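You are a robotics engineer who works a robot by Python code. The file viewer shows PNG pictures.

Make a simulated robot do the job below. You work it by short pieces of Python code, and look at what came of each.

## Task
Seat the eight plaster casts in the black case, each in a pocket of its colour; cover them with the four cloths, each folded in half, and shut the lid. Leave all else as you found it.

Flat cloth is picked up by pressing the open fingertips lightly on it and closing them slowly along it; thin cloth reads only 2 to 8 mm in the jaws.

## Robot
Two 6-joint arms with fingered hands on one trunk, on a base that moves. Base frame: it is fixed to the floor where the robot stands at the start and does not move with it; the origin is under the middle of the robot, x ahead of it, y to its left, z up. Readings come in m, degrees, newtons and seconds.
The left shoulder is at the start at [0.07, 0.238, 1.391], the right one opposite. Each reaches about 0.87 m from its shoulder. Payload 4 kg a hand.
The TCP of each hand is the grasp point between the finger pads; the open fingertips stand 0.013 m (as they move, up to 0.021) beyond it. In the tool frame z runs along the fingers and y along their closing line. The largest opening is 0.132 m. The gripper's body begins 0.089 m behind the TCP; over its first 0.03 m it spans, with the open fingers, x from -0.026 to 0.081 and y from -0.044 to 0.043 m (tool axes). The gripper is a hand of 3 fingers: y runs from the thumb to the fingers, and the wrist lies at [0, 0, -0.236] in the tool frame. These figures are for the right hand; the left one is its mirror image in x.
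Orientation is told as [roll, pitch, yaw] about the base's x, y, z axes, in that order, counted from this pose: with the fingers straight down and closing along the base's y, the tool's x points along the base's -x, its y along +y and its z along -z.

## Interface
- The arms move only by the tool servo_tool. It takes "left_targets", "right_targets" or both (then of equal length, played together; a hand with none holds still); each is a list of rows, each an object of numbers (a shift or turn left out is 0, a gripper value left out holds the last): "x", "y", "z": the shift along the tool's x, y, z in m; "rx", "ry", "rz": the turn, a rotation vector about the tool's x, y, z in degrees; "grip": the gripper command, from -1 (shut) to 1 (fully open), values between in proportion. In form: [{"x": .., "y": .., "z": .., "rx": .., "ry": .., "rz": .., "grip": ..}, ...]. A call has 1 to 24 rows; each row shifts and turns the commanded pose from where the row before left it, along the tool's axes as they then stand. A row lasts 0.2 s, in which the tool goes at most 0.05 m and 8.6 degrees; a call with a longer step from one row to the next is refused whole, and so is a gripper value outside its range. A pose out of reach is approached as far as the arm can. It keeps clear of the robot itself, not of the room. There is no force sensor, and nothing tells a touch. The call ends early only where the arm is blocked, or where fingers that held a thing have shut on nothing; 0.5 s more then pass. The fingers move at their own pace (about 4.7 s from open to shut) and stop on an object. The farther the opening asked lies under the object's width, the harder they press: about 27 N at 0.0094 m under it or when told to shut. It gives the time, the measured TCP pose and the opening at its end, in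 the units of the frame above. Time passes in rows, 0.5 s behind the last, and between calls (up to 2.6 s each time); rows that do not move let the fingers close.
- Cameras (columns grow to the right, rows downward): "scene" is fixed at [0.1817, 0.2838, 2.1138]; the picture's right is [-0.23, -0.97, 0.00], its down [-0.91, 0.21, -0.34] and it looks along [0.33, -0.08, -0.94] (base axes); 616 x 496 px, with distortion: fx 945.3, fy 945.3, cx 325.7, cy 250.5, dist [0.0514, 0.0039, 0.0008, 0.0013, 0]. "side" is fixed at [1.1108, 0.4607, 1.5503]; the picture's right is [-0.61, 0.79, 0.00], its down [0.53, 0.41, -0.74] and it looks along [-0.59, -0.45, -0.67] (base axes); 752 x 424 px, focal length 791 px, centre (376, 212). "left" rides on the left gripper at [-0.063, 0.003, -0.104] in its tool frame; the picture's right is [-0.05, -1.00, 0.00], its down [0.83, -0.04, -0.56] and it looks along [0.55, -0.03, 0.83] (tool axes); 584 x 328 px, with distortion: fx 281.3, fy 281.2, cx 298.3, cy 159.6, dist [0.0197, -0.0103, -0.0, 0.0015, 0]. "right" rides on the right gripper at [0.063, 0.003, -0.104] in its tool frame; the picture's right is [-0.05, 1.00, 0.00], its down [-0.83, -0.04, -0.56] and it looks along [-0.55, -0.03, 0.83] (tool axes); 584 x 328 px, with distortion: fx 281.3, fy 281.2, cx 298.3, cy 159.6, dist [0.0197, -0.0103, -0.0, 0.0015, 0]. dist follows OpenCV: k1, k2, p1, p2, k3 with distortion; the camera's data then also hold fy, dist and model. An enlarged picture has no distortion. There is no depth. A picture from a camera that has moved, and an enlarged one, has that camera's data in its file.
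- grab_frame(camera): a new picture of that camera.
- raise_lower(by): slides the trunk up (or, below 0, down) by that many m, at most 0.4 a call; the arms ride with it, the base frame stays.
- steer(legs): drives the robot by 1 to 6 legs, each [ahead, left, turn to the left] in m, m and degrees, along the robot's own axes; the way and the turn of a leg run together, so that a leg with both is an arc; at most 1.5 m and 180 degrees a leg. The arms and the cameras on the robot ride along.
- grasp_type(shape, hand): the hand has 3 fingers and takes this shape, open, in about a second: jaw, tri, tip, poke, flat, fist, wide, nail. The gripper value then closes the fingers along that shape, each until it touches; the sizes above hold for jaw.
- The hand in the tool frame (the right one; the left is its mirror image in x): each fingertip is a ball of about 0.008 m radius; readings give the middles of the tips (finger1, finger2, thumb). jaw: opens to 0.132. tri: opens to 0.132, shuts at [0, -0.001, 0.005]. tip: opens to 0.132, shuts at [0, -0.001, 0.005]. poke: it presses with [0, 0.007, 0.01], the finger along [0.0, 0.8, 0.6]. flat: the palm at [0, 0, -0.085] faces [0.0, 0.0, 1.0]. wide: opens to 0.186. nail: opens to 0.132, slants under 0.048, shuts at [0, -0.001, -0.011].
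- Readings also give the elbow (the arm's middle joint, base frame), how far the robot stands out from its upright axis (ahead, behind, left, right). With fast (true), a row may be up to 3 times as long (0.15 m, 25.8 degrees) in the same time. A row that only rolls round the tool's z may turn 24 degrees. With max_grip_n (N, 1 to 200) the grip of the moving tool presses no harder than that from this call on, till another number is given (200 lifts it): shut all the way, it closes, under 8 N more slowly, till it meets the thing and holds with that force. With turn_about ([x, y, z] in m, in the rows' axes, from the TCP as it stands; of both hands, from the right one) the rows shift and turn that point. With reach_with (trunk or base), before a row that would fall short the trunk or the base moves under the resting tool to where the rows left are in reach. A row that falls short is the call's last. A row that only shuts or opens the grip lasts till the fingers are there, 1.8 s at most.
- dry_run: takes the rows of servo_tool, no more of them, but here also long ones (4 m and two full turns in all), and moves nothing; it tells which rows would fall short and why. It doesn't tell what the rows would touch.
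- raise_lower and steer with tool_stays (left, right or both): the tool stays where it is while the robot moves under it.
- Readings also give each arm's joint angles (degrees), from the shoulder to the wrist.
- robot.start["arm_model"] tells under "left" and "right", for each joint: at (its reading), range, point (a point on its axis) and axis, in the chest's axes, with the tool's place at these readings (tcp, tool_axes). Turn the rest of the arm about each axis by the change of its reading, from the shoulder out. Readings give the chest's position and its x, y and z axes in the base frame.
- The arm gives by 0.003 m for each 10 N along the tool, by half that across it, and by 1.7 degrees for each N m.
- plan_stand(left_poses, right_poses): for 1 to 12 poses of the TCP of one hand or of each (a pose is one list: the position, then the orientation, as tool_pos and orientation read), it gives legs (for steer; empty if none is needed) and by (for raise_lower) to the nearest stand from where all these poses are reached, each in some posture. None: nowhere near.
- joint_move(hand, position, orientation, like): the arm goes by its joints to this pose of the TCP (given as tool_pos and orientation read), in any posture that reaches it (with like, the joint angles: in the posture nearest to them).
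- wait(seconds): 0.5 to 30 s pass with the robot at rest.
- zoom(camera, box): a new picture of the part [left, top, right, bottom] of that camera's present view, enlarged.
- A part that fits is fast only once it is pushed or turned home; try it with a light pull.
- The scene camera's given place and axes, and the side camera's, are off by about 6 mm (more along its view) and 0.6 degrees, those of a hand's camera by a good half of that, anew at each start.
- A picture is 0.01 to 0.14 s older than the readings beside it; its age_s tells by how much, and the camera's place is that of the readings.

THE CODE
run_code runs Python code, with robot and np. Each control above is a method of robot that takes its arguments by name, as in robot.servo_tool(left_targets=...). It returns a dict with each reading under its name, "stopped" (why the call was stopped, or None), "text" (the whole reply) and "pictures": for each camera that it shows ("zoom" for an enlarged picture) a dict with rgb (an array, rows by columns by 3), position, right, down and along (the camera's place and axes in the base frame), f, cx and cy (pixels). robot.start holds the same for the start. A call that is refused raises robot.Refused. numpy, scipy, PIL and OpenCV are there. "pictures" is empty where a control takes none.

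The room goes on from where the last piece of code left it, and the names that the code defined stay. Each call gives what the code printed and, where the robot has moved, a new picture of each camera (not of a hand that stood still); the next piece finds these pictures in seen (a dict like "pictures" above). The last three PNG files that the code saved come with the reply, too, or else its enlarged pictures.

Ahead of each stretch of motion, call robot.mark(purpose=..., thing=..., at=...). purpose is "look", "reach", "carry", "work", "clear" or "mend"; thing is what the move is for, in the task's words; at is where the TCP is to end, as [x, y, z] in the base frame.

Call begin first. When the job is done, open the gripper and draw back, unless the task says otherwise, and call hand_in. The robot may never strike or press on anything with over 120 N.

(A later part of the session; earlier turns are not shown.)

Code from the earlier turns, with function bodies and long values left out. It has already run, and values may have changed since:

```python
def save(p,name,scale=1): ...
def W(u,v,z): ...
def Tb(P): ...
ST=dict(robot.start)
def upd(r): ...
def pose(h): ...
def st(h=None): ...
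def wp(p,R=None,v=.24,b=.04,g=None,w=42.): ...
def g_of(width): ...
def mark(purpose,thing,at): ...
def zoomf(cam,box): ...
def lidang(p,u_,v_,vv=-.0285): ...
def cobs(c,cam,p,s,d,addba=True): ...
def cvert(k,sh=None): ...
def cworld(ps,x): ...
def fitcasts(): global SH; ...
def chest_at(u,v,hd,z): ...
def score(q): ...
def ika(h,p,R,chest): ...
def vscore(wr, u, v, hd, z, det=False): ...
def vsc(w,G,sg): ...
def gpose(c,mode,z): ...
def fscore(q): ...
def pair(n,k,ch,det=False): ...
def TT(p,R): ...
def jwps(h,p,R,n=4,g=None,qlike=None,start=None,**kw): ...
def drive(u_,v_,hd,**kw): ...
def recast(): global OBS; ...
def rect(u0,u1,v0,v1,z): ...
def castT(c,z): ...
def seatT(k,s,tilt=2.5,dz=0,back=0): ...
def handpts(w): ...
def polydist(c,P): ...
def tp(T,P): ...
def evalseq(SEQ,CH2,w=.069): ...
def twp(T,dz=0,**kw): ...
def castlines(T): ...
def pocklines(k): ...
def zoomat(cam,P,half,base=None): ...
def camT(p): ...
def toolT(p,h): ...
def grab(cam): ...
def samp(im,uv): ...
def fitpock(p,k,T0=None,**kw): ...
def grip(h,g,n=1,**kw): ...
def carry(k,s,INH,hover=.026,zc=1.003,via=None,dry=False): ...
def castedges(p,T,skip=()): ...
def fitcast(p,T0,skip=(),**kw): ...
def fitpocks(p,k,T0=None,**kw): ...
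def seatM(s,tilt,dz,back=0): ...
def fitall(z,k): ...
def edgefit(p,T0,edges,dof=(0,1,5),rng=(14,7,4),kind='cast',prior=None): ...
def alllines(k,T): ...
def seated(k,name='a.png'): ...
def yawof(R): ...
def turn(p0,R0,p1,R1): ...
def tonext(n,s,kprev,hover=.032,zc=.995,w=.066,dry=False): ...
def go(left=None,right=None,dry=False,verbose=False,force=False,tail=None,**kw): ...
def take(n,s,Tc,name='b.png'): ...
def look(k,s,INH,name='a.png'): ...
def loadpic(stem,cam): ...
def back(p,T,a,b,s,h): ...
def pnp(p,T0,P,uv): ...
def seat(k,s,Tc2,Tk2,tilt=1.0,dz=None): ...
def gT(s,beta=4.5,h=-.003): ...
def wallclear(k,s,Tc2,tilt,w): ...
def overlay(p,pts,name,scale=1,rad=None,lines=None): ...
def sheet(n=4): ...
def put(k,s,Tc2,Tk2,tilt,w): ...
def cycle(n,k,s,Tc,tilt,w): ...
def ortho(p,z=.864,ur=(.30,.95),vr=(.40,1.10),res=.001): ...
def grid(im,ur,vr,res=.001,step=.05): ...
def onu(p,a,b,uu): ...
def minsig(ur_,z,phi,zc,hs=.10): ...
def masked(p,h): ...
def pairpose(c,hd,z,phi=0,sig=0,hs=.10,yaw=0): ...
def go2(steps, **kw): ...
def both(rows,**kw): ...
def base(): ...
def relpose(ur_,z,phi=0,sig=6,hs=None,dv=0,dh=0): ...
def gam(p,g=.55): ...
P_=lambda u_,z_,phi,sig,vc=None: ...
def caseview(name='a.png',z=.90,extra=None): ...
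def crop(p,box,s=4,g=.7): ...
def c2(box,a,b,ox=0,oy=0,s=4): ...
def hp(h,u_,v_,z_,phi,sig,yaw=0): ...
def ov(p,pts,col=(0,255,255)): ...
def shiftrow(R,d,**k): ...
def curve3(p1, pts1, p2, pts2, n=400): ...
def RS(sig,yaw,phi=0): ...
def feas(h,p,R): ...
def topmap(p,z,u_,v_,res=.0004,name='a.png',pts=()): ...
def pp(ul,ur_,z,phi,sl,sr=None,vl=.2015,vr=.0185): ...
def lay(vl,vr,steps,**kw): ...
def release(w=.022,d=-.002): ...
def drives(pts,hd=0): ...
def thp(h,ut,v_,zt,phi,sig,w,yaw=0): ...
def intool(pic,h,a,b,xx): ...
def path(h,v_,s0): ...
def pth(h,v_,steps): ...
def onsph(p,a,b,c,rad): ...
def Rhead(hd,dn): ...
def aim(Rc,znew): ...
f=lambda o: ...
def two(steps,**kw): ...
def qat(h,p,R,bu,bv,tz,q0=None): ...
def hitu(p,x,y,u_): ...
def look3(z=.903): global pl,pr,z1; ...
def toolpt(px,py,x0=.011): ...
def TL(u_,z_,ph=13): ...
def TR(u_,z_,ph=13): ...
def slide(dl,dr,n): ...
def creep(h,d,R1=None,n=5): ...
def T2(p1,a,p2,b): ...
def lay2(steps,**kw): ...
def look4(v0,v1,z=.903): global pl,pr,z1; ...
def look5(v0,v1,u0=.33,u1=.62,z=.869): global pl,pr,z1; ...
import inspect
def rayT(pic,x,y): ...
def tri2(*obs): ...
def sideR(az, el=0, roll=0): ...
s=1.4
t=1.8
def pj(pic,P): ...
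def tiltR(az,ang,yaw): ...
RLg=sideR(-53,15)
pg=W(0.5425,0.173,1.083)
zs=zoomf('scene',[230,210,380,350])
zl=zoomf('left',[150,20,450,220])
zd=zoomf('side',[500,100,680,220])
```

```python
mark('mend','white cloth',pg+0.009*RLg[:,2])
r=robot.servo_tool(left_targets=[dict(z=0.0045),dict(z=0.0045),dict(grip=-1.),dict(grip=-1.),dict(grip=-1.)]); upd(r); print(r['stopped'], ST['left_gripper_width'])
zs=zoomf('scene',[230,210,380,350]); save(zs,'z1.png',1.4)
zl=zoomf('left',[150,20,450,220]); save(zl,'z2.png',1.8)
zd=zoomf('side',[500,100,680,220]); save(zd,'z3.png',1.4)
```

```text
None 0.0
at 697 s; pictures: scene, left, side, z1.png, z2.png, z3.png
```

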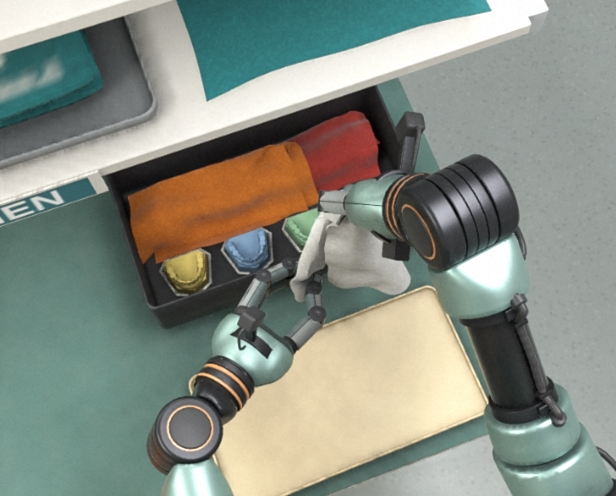

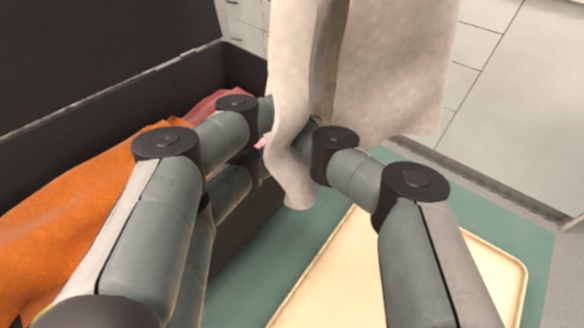

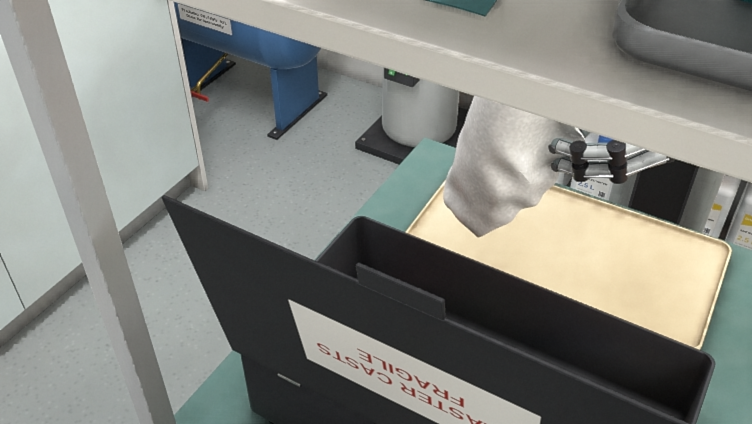

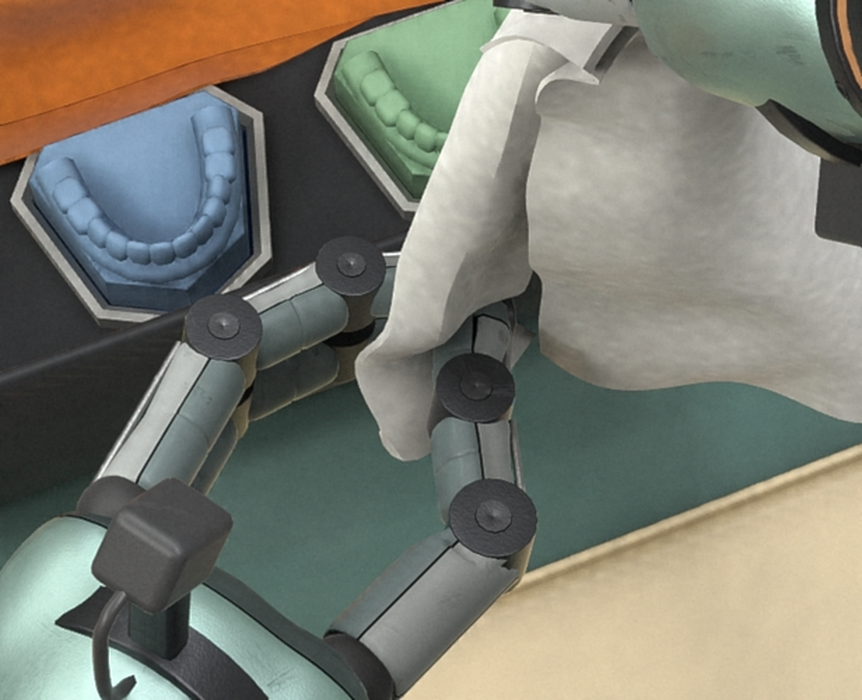

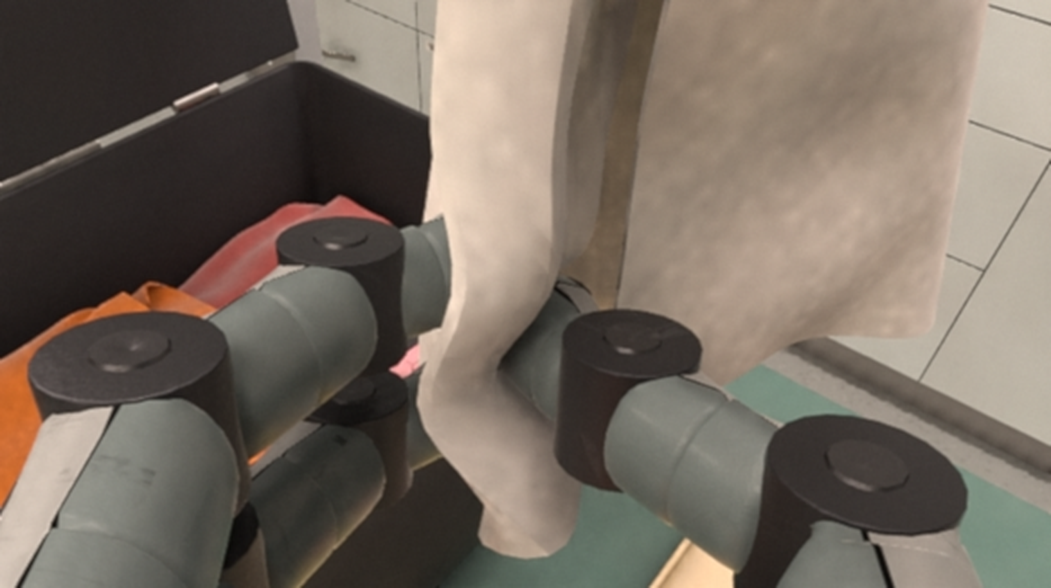

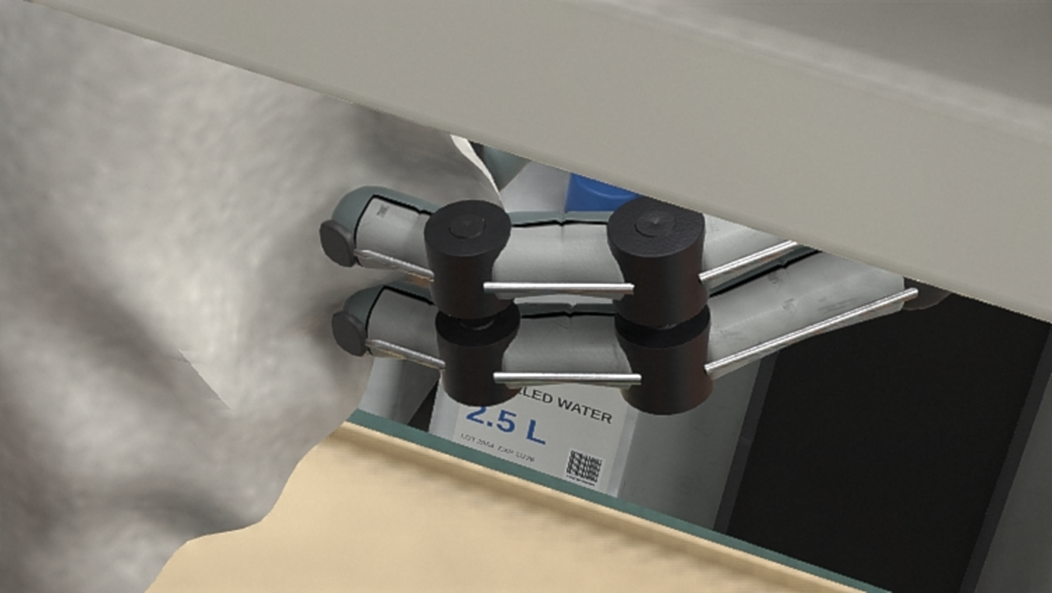

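```python
from scipy.spatial.transform import Rotation as Rot, Slerp
def slerpR(Ra,Rb,f): return Slerp([0,1],Rot.from_matrix([Ra,Rb]))(f).as_matrix()
pl0,Rl0=pose('left'); pr0,Rr0=pose('right')
pl1,Rl1=hp('left',0.555,0.280,1.08,19,8); pr1,Rr1=hp('right',0.555,0.110,1.115,19,8)
rowsL=[];rowsR=[]
n=20
def rows_from(poses):
    out=[]
    for (pa,Ra),(pb,Rb) in zip(poses[:-1],poses[1:]):
        d=Ra.T@(pb-pa); rv=Rot.from_matrix(Ra.T@Rb).as_rotvec(degrees=True)
        out.append(dict(x=float(d[0]),y=float(d[1]),z=float(d[2]),rx=float(rv[0]),ry=float(rv[1]),rz=float(rv[2])))
    return out
PL=[];PR=[]
for i in range(n+1):
    x=i/n; f=0.35*x+0.65*(3*x*x-2*x**3)
    d0=pl0-pr0; d1=pl1-pr1
    dd=(1-f)*d0+f*d1; L=(1-f)*np.linalg.norm(d0)+f*np.linalg.norm(d1)-0.008*np.sin(np.pi*f)
    dd=dd/np.linalg.norm(dd)*L
    pr=(1-f)*pr0+f*pr1; PR.append((pr,slerpR(Rr0,Rr1,f))); PL.append((pr+dd,slerpR(Rl0,Rl1,f)))
rl=rows_from(PL); rr=rows_from(PR)
print(max(np.hypot(np.hypot(r['rx'],r['ry']),r['rz']) for r in rl+rr))
def campos(h,p,R): return p+R@np.array([0.063 if h=='right' else -0.063,0.003,-0.104])
for i in range(0,n+1,4):
    print(i,np.round(Tb(PL[i][0]),3),np.round(Tb(PR[i][0]),3),np.round(Tb(campos('right',*PR[i])),3),round(np.linalg.norm(campos('right',*PR[i])-campos('left',*PL[i])),3), qat('left',*PL[i],-0.168,0.195,1.43)[0], qat('right',*PR[i],-0.168,0.195,1.43)[0])
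print(robot.dry_run(left_targets=rl,right_targets=rr)['text'][:400])
```

```text
7.478376543925271
0 [0.548 0.166 1.08 ] [0.55  0.109 1.24 ] [0.552 0.066 1.353] 0.256 [ 34.  -9.   0.  54.  64. -49.  10.] [ 55. -15.   0.  72.  -5. -98. 120.]
4 [0.549 0.184 1.074] [0.551 0.109 1.223] [0.559 0.08  1.34 ] 0.238 [ 35.  -8.   0.  56.  54. -54.  14.] [ 54. -14.   0.  70.  -3. -96. 105.]
8 [0.55  0.216 1.07 ] [0.552 0.109 1.194] [0.562 0.106 1.315] 0.2 [ 40.  -7.   0.  57.  38. -64.  16.] [ 53. -13.   0.  67.  -1. -94.  78.]
12 [0.552 0.249 1.073] [0.553 0.11  1.161] [0.552 0.135 1.28 ] 0.148 [ 45.  -8.   0.  56.  22. -74.  14.] [ 54. -12.   0.  61.  -0. -92.  49.]
16 [0.554 0.271 1.078] [0.554 0.11  1.132] [0.535 0.152 1.244] 0.103 [ 50. -11.   0.  52.   7. -80.  10.] [ 54. -12.   0.  55.  -1. -89.  23.]
20 [0.555 0.28  1.08 ] [0.555 0.11  1.115] [0.521 0.158 1.222] 0.082 [ 53. -13.   0.  48.  -2. -82.   7.] [ 55. -13.   0.  52.  -2. -87.   8.]
every row is in reach
left fingertips at the last pose, as now bent (base frame): [[0.524, 0.336, 1.078], [0.522, 0.36, 1.075], [0.512, 0.347, 1.074]]
right fingertips at the last pose, as now bent (base frame): [[0.531, 0.191, 1.112], [0.543, 0.169, 1.11], [0.531, 0.179, 1.111]]
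at 697 s; pictures: scene, side
```

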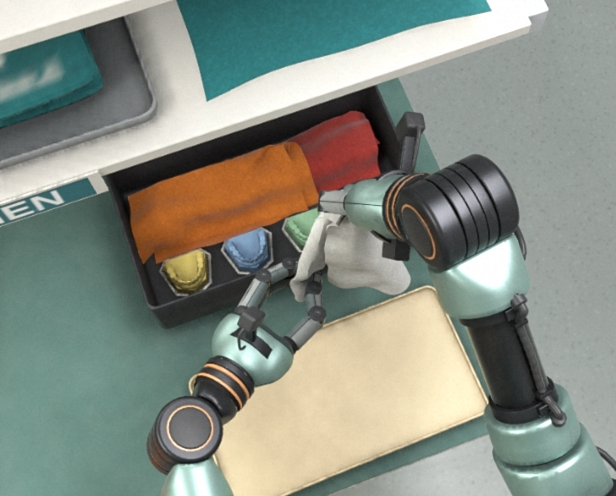

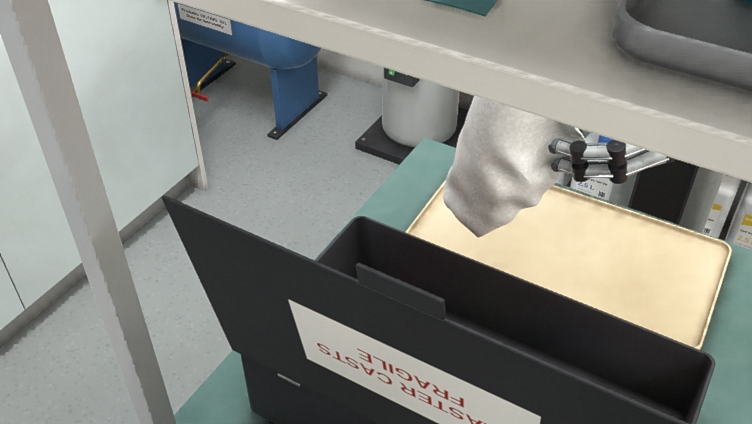

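```python
mark('mend','white cloth',pl1)
r=robot.servo_tool(left_targets=rl,right_targets=rr); upd(r); print(r['stopped']); st()
zs=zoomf('scene',[180,210,420,400]); save(zs,'z1.png',1.4)
zd=zoomf('side',[430,90,750,340]); save(zd,'z3.png',1.4)
```

```text
None
left T [0.554  0.2804 1.0798] ori [19.0, -7.5, -85.3] w 0.0 q [52.2, -13.0, 0.0, 50.1, -2.9, -82.9, 7.4]
right T [0.5557 0.1109 1.1149] ori [19.4, 7.7, -80.3] w 0.0 q [53.6, -12.8, 0.0, 53.9, -2.5, -87.7, 7.5]
t 702.4 base [-0.1912, 0.1721, 7.1] chest [-0.1895, 0.1741, 1.4301]
at 703 s; pictures: scene, right, left, side, z1.png, z3.png
```

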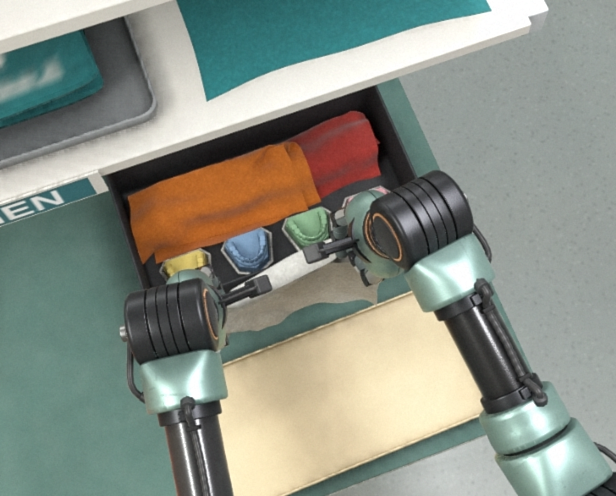

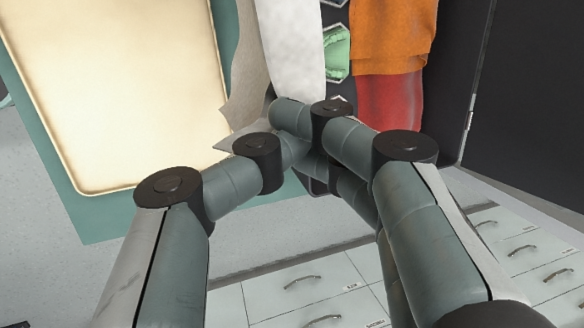

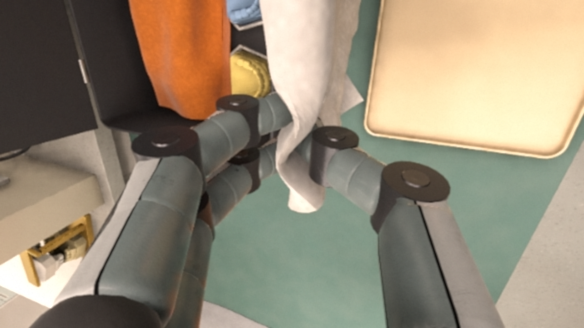

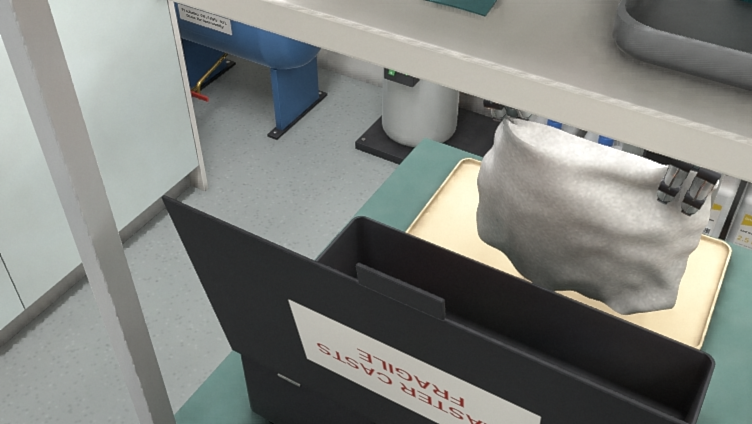

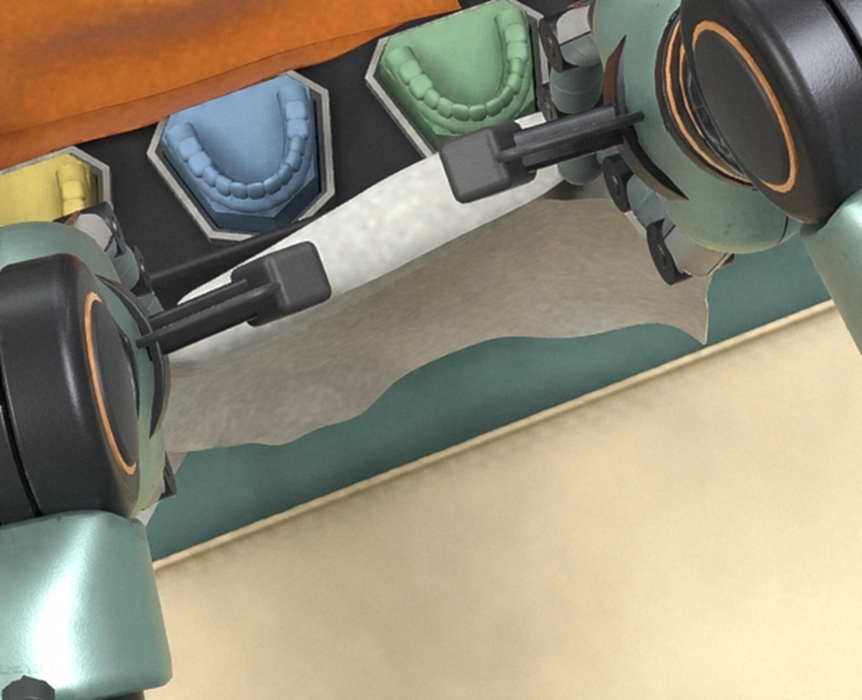

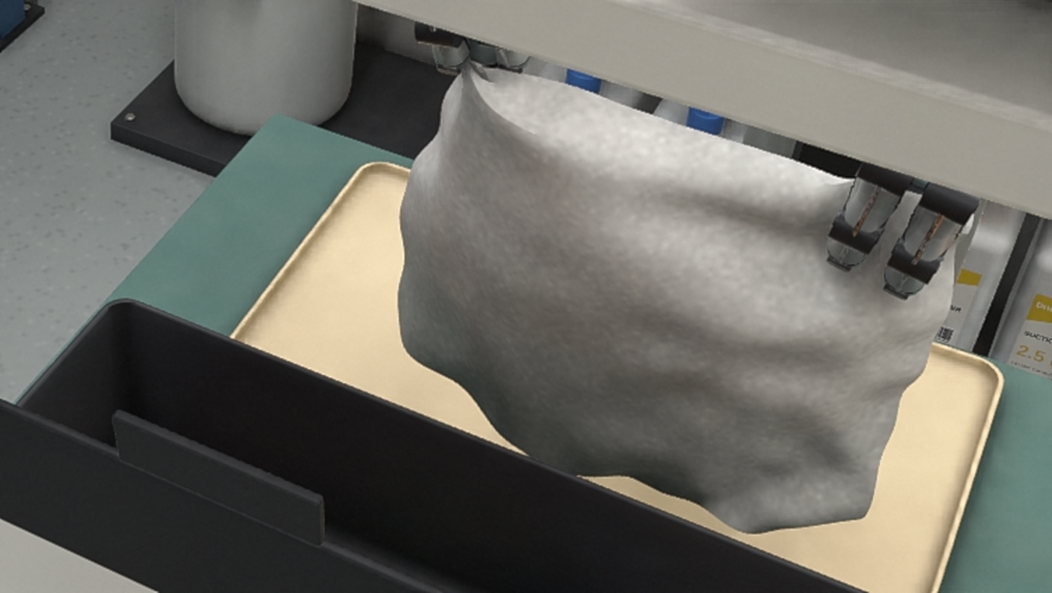

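```python
zs=zoomf('scene',[180,210,420,400]); zd=zoomf('side',[430,90,750,340])
zl=zoomf('left',[220,0,440,230]); save(zl,'z1.png',1.8)
zr=zoomf('right',[150,0,400,200]); save(zr,'z2.png',1.8); save(zd,'z3.png',1.4)
```

```text
at 703 s; pictures: z1.png, z2.png, z3.png
```

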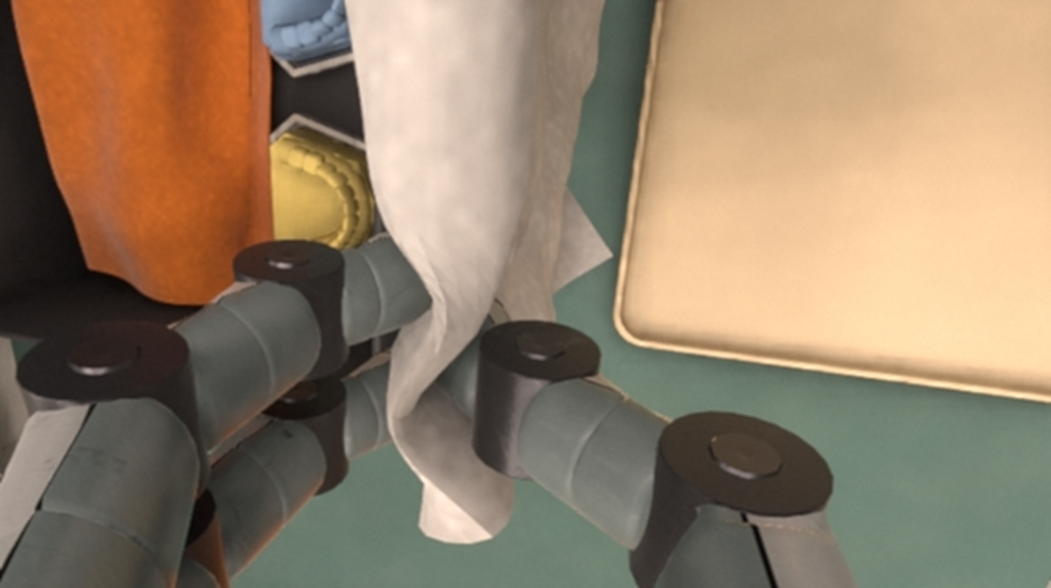

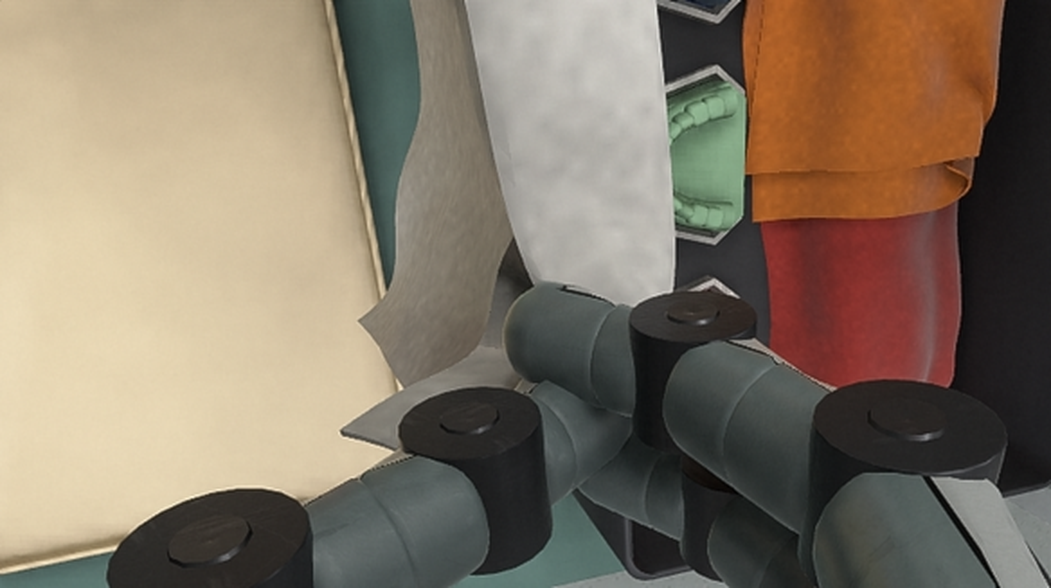

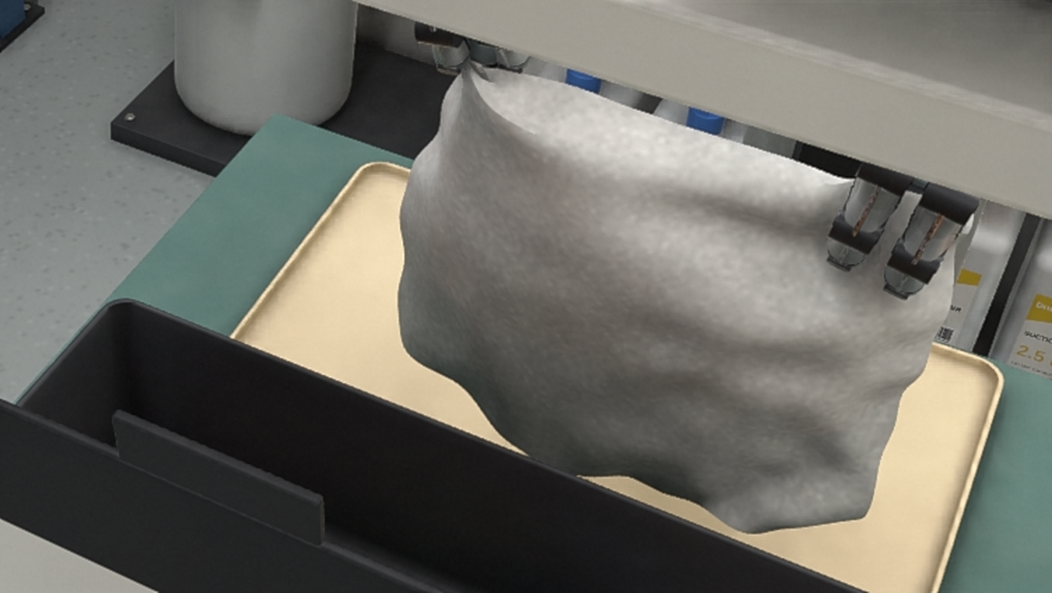

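```python
print('C',tri2((zs,705/s,343/s),(zr,359/t,320/t)))
print('B',tri2((zs,145/s,523/s),(zl,611/t,255/t)))
print('B2',tri2((zd,866/s,517/s),(zl,611/t,255/t)))
for a,b in [((275,445),(752,532)),((360,415),(700,497)),((520,337),(540,462))]:
    print(tri2((zs,a[0]/s,a[1]/s),(zd,b[0]/s,b[1]/s)))
for px in [(866,517),(752,532),(625,476),(540,462),(410,355)]:
    print(px,[np.round(hitu(zd,px[0]/s,px[1]/s,u_),3) for u_ in (0.555,0.575)])
```

```text
C (array([0.5273, 0.0851, 0.9462]), [0.6, 0.6])
B (array([0.5405, 0.2931, 0.9316]), [0.0, 0.0])
B2 (array([0.54  , 0.3023, 0.9218]), [6.8, 6.8])
(array([0.5572, 0.2535, 0.9074]), [13.5, 13.5])
(array([0.5545, 0.2242, 0.9137]), [16.9, 16.9])
(array([0.5631, 0.1554, 0.9058]), [13.9, 13.9])
(866, 517) [array([0.555, 0.309, 0.94 ]), array([0.575, 0.309, 0.96 ])]
(752, 532) [array([0.555, 0.267, 0.905]), array([0.575, 0.268, 0.927])]
(625, 476) [array([0.555, 0.207, 0.909]), array([0.575, 0.211, 0.93 ])]
(540, 462) [array([0.555, 0.167, 0.897]), array([0.575, 0.172, 0.918])]
(410, 355) [array([0.555, 0.097, 0.933]), array([0.575, 0.104, 0.953])]
at 703 s; pictures: none, as the robot has not moved
```

```python
steps=[((0.585,1.140),(0.585,1.175),33,9,.12,.03),
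       ((0.662,1.130),(0.662,1.165),42,9,.12,.02),
       ((0.655,1.085),(0.655,1.120),38,9,.12,.02),
       ((0.565,1.012),(0.550,1.032),16,8,.12,.04),
       ((0.505,0.920),(0.470,0.915),0,8,.12,.04),
       ((0.448,0.900),(0.412,0.890),-6,9,.07,.03)]
LW=[wp(*hp('left',a[0],0.280,a[1],ph,sg),v=sp,b=bl) for a,b,ph,sg,sp,bl in steps]
RW=[wp(*hp('right',b[0],0.111,b[1],ph,sg),v=sp,b=bl) for a,b,ph,sg,sp,bl in steps]
for a,b,ph,sg,sp,bl in steps:
    print(qat('left',*hp('left',a[0],0.280,a[1],ph,sg),-0.168,0.195,1.43), qat('right',*hp('right',b[0],0.111,b[1],ph,sg),-0.168,0.195,1.43))
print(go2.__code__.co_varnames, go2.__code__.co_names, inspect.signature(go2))
```

```text
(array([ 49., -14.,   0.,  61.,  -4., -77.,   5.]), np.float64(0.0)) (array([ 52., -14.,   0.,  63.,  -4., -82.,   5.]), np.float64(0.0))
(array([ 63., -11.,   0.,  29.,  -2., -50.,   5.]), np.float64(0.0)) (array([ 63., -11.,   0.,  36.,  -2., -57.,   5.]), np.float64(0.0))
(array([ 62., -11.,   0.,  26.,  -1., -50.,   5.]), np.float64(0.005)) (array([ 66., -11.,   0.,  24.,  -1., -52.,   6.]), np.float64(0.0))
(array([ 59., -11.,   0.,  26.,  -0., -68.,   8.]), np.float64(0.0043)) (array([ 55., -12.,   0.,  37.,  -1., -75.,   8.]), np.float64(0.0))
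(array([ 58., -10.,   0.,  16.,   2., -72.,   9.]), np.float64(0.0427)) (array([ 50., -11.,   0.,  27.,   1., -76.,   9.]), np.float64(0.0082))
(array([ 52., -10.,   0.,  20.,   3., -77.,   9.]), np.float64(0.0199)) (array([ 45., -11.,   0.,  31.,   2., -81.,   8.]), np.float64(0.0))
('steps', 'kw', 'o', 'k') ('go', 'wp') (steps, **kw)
at 703 s; pictures: none, as the robot has not moved
```

```python
mark('mend','white cloth',W(0.655,0.111,1.12))
r=robot.raise_lower(by=-0.10,tool_stays='both'); upd(r); print(r['stopped']); st()
for a,b,ph,sg,sp,bl in steps:
    print(qat('left',*hp('left',a[0],0.280,a[1],ph,sg),-0.168,0.195,1.33), qat('right',*hp('right',b[0],0.111,b[1],ph,sg),-0.168,0.195,1.33))
go(left=LW[:3],right=RW[:3],dry=True)
```

```text
None
left T [0.5544 0.28   1.081 ] ori [19.1, -7.5, -85.3] w 0.0 q [58.7, -13.7, 0.0, 56.4, -2.6, -95.6, 8.4]
right T [0.555  0.1107 1.1167] ori [19.4, 7.7, -80.3] w 0.0 q [61.5, -13.2, 0.0, 57.7, -1.8, -99.3, 8.8]
t 704.9 base [-0.1912, 0.1721, 7.1] chest [-0.1897, 0.174, 1.3318]
(array([ 58., -14.,   0.,  64.,  -4., -89.,   6.]), np.float64(0.0)) (array([ 62., -14.,   0.,  64.,  -3., -92.,   7.]), np.float64(0.0))
(array([ 67., -12.,   0.,  40.,  -2., -65.,   6.]), np.float64(0.0)) (array([ 70., -12.,   0.,  41.,  -1., -69.,   6.]), np.float64(0.0))
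(array([ 67., -11.,   0.,  34.,  -1., -63.,   6.]), np.float64(0.0)) (array([ 69., -11.,   0.,  37.,  -1., -67.,   6.]), np.float64(0.0))
(array([ 62., -12.,   0.,  38.,  -0., -84.,   8.]), np.float64(0.0)) (array([ 58., -13.,   0.,  50.,  -2., -91.,   8.]), np.float64(0.0))
(array([ 76., -11.,   0.,  -4.,   5., -71.,   9.]), np.float64(0.0038)) (array([ 49., -12.,   0.,  45.,  -0., -94.,   9.]), np.float64(0.0))
(array([ 51., -12.,   0.,  40.,   3., -96.,  10.]), np.float64(0.0)) (array([  40.,  -13.,    0.,   57.,   -0., -102.,    9.]), np.float64(0.0))
left 9 rows; ik err 0.0000 margin 9 q2min -14 q4min 34 |q6|min 62 step 8 shelf 0.111 end [ 67. -11.   0.  34.  -1. -62.   6.]
right 9 rows; ik err 0.0000 margin 9 q2min -14 q4min 36 |q6|min 67 step 7 shelf 0.097 end [ 69. -11.   0.  36.  -1. -67.   6.]
every row is in reach
left fingertips at the last pose, as now bent (base frame): [[0.623, 0.348, 1.084], [0.623, 0.372, 1.082], [0.614, 0.359, 1.078]]
right fingertips at the last pose, as now bent (base frame): [[0.63, 0.204, 1.115], [0.643, 0.182, 1.114], [0.633, 0.192, 1.115]]
at 705 s; pictures: scene, side
```

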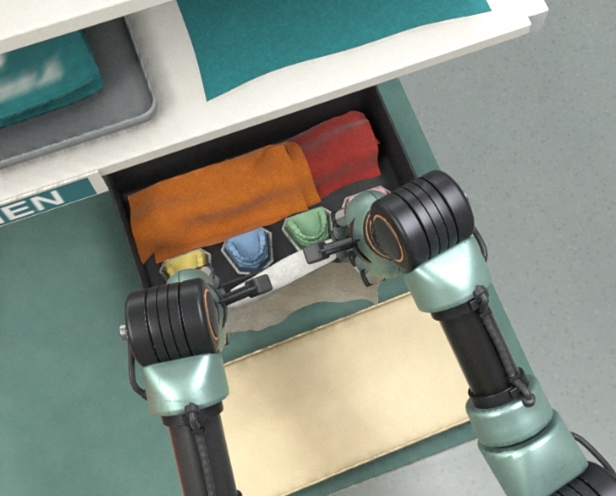

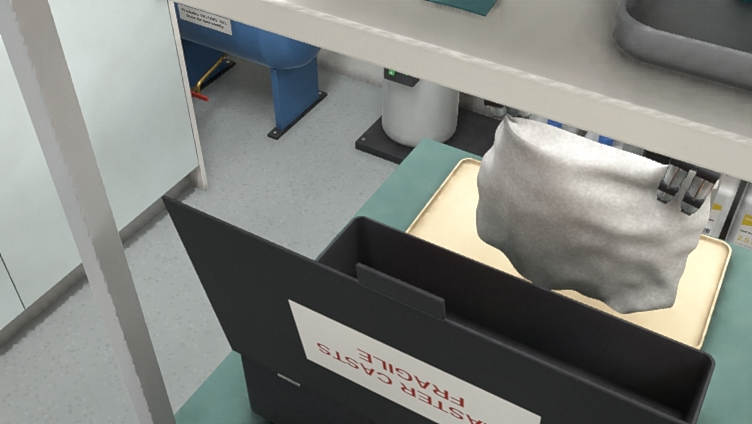

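```python
go(left=LW[:3],right=RW[:3])
zs=zoomf('scene',[150,150,440,370]); save(zs,'z1.png',1.4)
zd=zoomf('side',[380,90,750,370]); save(zd,'z3.png',1.4)
```

```text
left 9 rows; ik err 0.0000 margin 9 q2min -14 q4min 34 |q6|min 62 step 8 shelf 0.111 end [ 67. -11.   0.  34.  -1. -62.   6.]
right 9 rows; ik err 0.0000 margin 9 q2min -14 q4min 36 |q6|min 67 step 7 shelf 0.097 end [ 69. -11.   0.  36.  -1. -67.   6.]
left at [0.6556 0.2808 1.0848] err mm [ 0.6  0.8 -0.2] w 0.0 t 707.6
right at [0.6558 0.1112 1.1182] err mm [ 0.8  0.2 -1.8] w 0.0 t 707.6
at 708 s; pictures: scene, right, left, side, z1.png, z3.png
```

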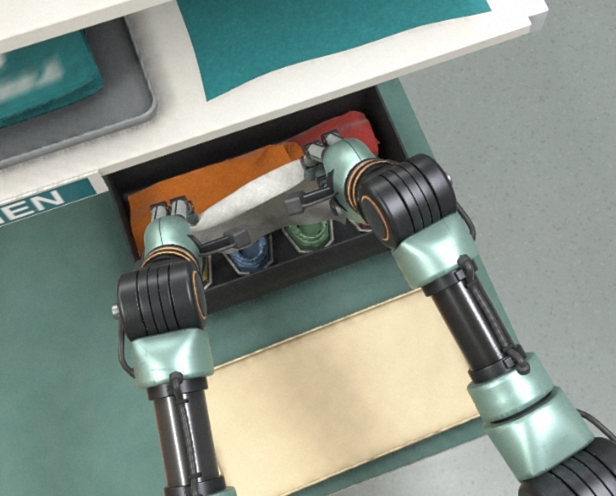

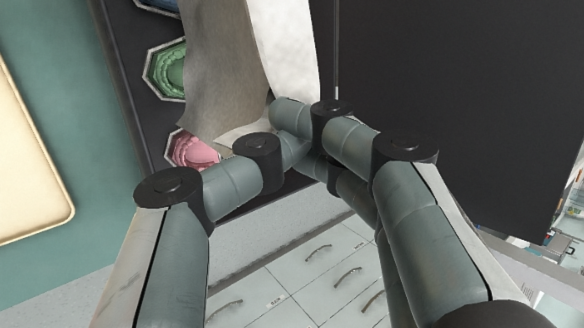

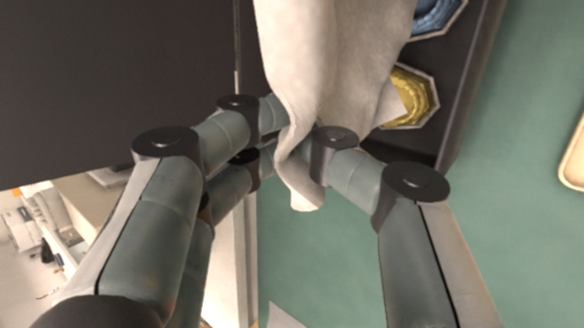

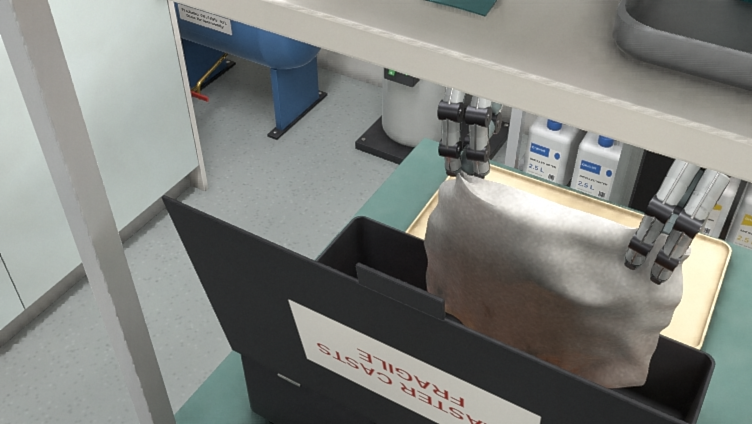

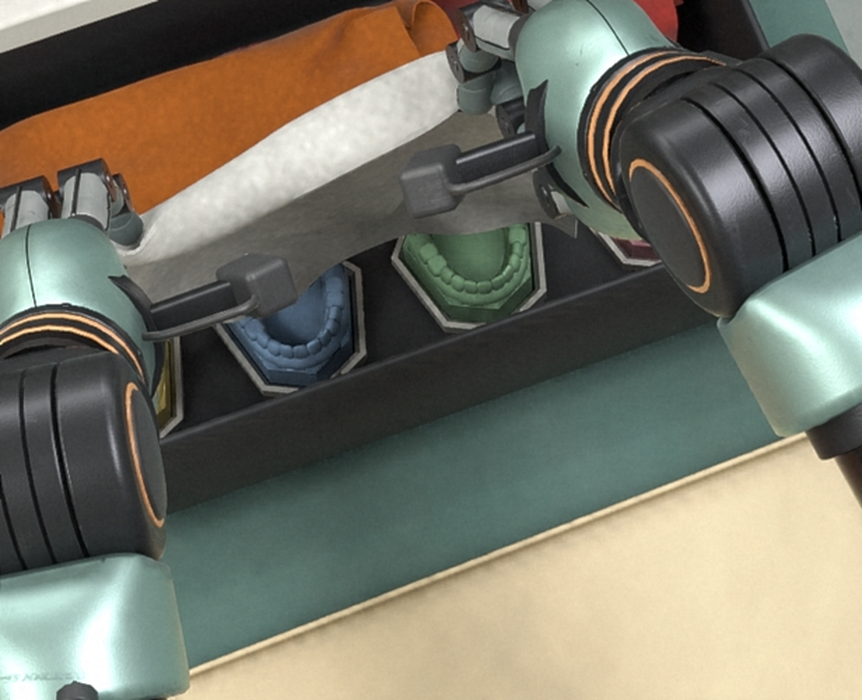

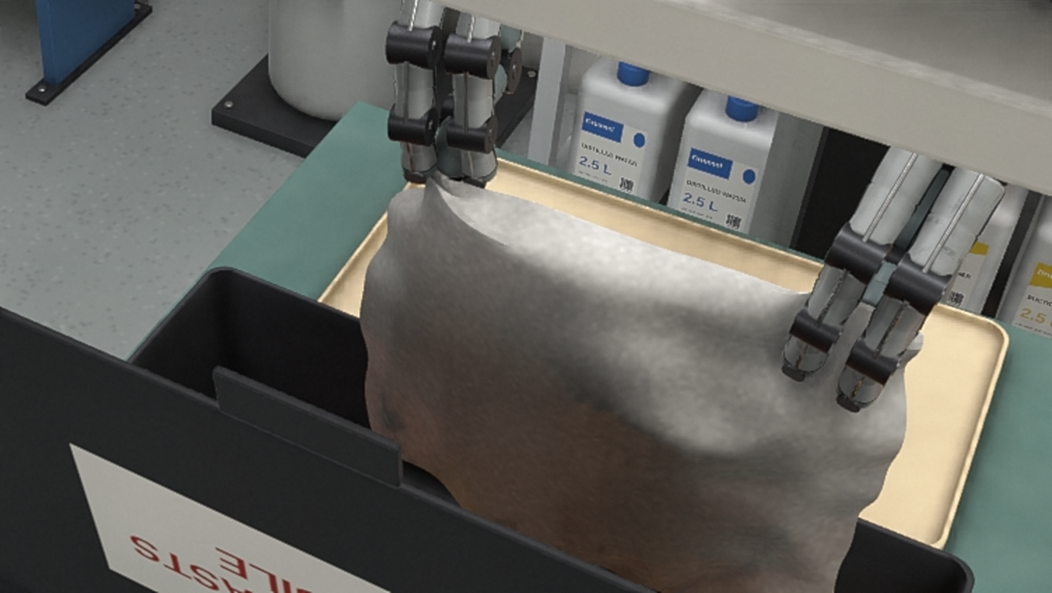

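```python
zs=zoomf('scene',[180,170,400,300]); save(zs,'z1.png',1.6)
zl=zoomf('left',[250,0,500,200]); save(zl,'z2.png',1.8)
zr=zoomf('right',[120,0,360,200]); save(zr,'z3.png',1.8)
for bu in (0.02,0.04,0.06):
  for (ul,zl_,ur,zr_,ph,sg) in [(0.65,1.07,0.65,1.105,33,13),(0.70,1.02,0.70,1.055,25,9),(0.76,0.965,0.78,0.99,22,6),(0.725,0.945,0.69,0.93,3,4)]:
    print(bu,ul,qat('left',*hp('left',ul,0.313,zl_,ph,sg),bu,0.228,1.33), qat('right',*hp('right',ur,0.144,zr_,ph,sg),bu,0.228,1.33))
```

```text
0.02 0.65 (array([ 30., -20.,   0., 100.,  -7., -97.,  -2.]), np.float64(0.0)) (array([  34.,  -20.,    0.,  102.,   -8., -102.,   -1.]), np.float64(0.0))
0.02 0.7 (array([ 40., -16.,   0.,  77.,  -6., -92.,   4.]), np.float64(0.0)) (array([ 43., -16.,   0.,  79.,  -7., -96.,   4.]), np.float64(0.0))
0.02 0.76 (array([ 55., -13.,   0.,  41.,  -5., -74.,   8.]), np.float64(0.0)) (array([ 63., -12.,   0.,  31.,  -4., -72.,   9.]), np.float64(0.0))
0.02 0.725 (array([ 68., -12.,   0.,  18.,  -1., -82.,  12.]), np.float64(0.022)) (array([ 58., -13.,   0.,  33.,  -4., -88.,  11.]), np.float64(0.0))
0.04 0.65 (array([ 27., -22.,   0., 105.,  -9., -99.,  -4.]), np.float64(0.0)) (array([  31.,  -23.,    0.,  106.,  -10., -104.,   -3.]), np.float64(0.0))
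0.04 0.7 (array([ 36., -17.,   0.,  83.,  -8., -94.,   3.]), np.float64(0.0)) (array([ 39., -18.,   0.,  85.,  -8., -99.,   3.]), np.float64(0.0))
0.04 0.76 (array([ 49., -14.,   0.,  52.,  -6., -79.,   7.]), np.float64(0.0)) (array([ 55., -13.,   0.,  45.,  -5., -78.,   8.]), np.float64(0.0))
0.04 0.725 (array([ 68., -13.,   0.,  16.,  -1., -81.,  11.]), np.float64(0.0)) (array([ 50., -14.,   0.,  46.,  -6., -94.,  10.]), np.float64(0.0))
0.06 0.65 (array([  24.,  -24.,    0.,  110.,  -11., -100.,   -6.]), np.float64(0.0)) (array([  28.,  -25.,    0.,  111.,  -13., -105.,   -6.]), np.float64(0.0))
0.06 0.7 (array([ 33., -19.,   0.,  88., -10., -96.,   1.]), np.float64(0.0)) (array([  36.,  -19.,    0.,   90.,  -10., -101.,    2.]), np.float64(0.0))
0.06 0.76 (array([ 44., -15.,   0.,  61.,  -8., -83.,   6.]), np.float64(0.0)) (array([ 50., -14.,   0.,  55.,  -7., -83.,   7.]), np.float64(0.0))
0.06 0.725 (array([ 56., -14.,   0.,  39.,  -4., -92.,  11.]), np.float64(0.0)) (array([ 45., -15.,   0.,  56.,  -7., -98.,   9.]), np.float64(0.0))
at 709 s; pictures: z1.png, z2.png, z3.png
```

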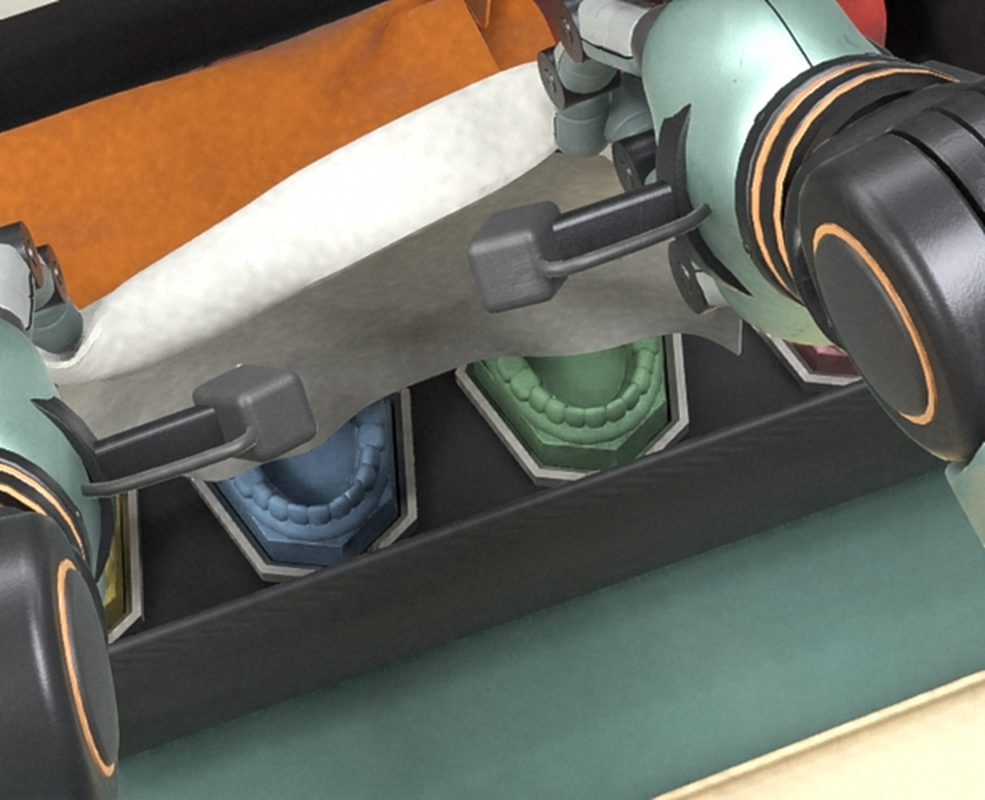

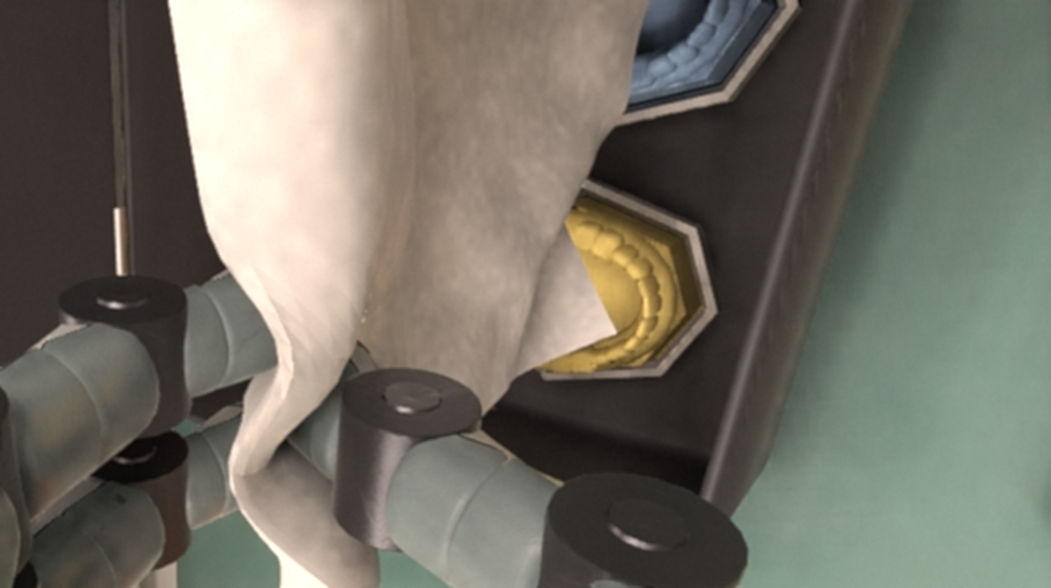

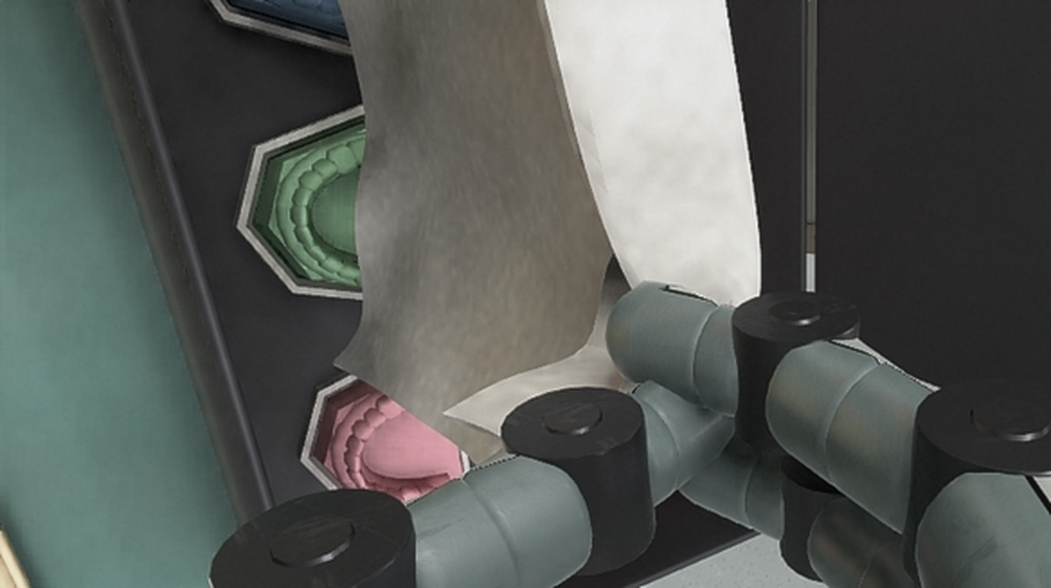

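```python
print('C',tri2((zs,739/1.6,354/1.6),(zr,335/t,365/t)))
print('mid',tri2((zs,490/1.6,357/1.6),(zr,364/t,110/t)), tri2((zs,670/1.6,333/1.6),(zr,361/t,310/t)))
print('midL',tri2((zs,215/1.6,480/1.6),(zl,628/t,105/t)))
for z_ in (0.92,0.93,0.94):
    o,d=rayT(zl,616/t,333/t); print('B',np.round(Tb(o+d*(z_-o[2])/d[2]),4))
for bu in (-0.168,-0.07,-0.05):
  for (ul,zl_,ur,zr_,ph,sg) in [(0.63,1.08,0.63,1.115,33,11),(0.69,1.02,0.69,1.055,30,9),(0.755,0.962,0.755,0.995,32,6)]:
    print(bu,ul,qat('left',*hp('left',ul,0.315,zl_,ph,sg),bu,0.23 if bu>-0.1 else 0.195,1.33), qat('right',*hp('right',ur,0.146,zr_,ph,sg),bu,0.23 if bu>-0.1 else 0.195,1.33))
```

```text
C (array([0.6413, 0.0834, 0.9507]), [0.4, 0.4])
mid (array([0.6636, 0.153 , 0.9574]), [0.3, 0.3]) (array([0.647 , 0.1027, 0.9713]), [0.5, 0.5])
midL (array([0.6709, 0.238 , 0.917 ]), [2.2, 2.2])
B [0.6593 0.2995 0.92  ]
B [0.6564 0.297  0.93  ]
B [0.6536 0.2945 0.94  ]
-0.168 0.63 (array([ 62.,  -7.,   0.,  45.,   5., -74.,   2.]), np.float64(0.0)) (array([ 69., -14.,   0.,  38.,  -1., -73.,   8.]), np.float64(0.0))
-0.168 0.69 (array([ 79.,  -6.,   0.,   3.,   5., -52.,   3.]), np.float64(0.0516)) (array([ 81., -12.,   0.,   5.,   0., -55.,  11.]), np.float64(0.0616))
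-0.168 0.755 (array([ 76.,  -6.,   0.,   3.,  -0., -46.,   7.]), np.float64(0.121)) (array([ 77., -11.,   0.,   5.,  -5., -50.,  15.]), np.float64(0.1301))
-0.07 0.63 (array([ 42., -16.,   0.,  82.,  -5., -91.,   2.]), np.float64(0.0)) (array([ 46., -16.,   0.,  83.,  -5., -95.,   3.]), np.float64(0.0))
-0.07 0.69 (array([ 53., -13.,   0.,  52.,  -3., -75.,   5.]), np.float64(0.0)) (array([ 55., -13.,   0.,  55.,  -3., -80.,   6.]), np.float64(0.0))
-0.07 0.755 (array([ 74., -11.,   0.,   3.,  -4., -44.,  11.]), np.float64(0.0324)) (array([ 75., -11.,   0.,   5.,  -3., -48.,  10.]), np.float64(0.0246))
-0.05 0.63 (array([ 39., -17.,   0.,  87.,  -6., -93.,   1.]), np.float64(0.0)) (array([ 42., -17.,   0.,  88.,  -6., -98.,   2.]), np.float64(0.0))
-0.05 0.69 (array([ 48., -14.,   0.,  61.,  -4., -79.,   5.]), np.float64(0.0)) (array([ 50., -14.,   0.,  64.,  -4., -84.,   5.]), np.float64(0.0))
-0.05 0.755 (array([ 71., -11.,   0.,   7.,  -4., -46.,  10.]), np.float64(0.0149)) (array([ 74., -12.,   0.,   8.,  -4., -49.,  10.]), np.float64(0.0013))
at 709 s; pictures: none, as the robot has not moved
```

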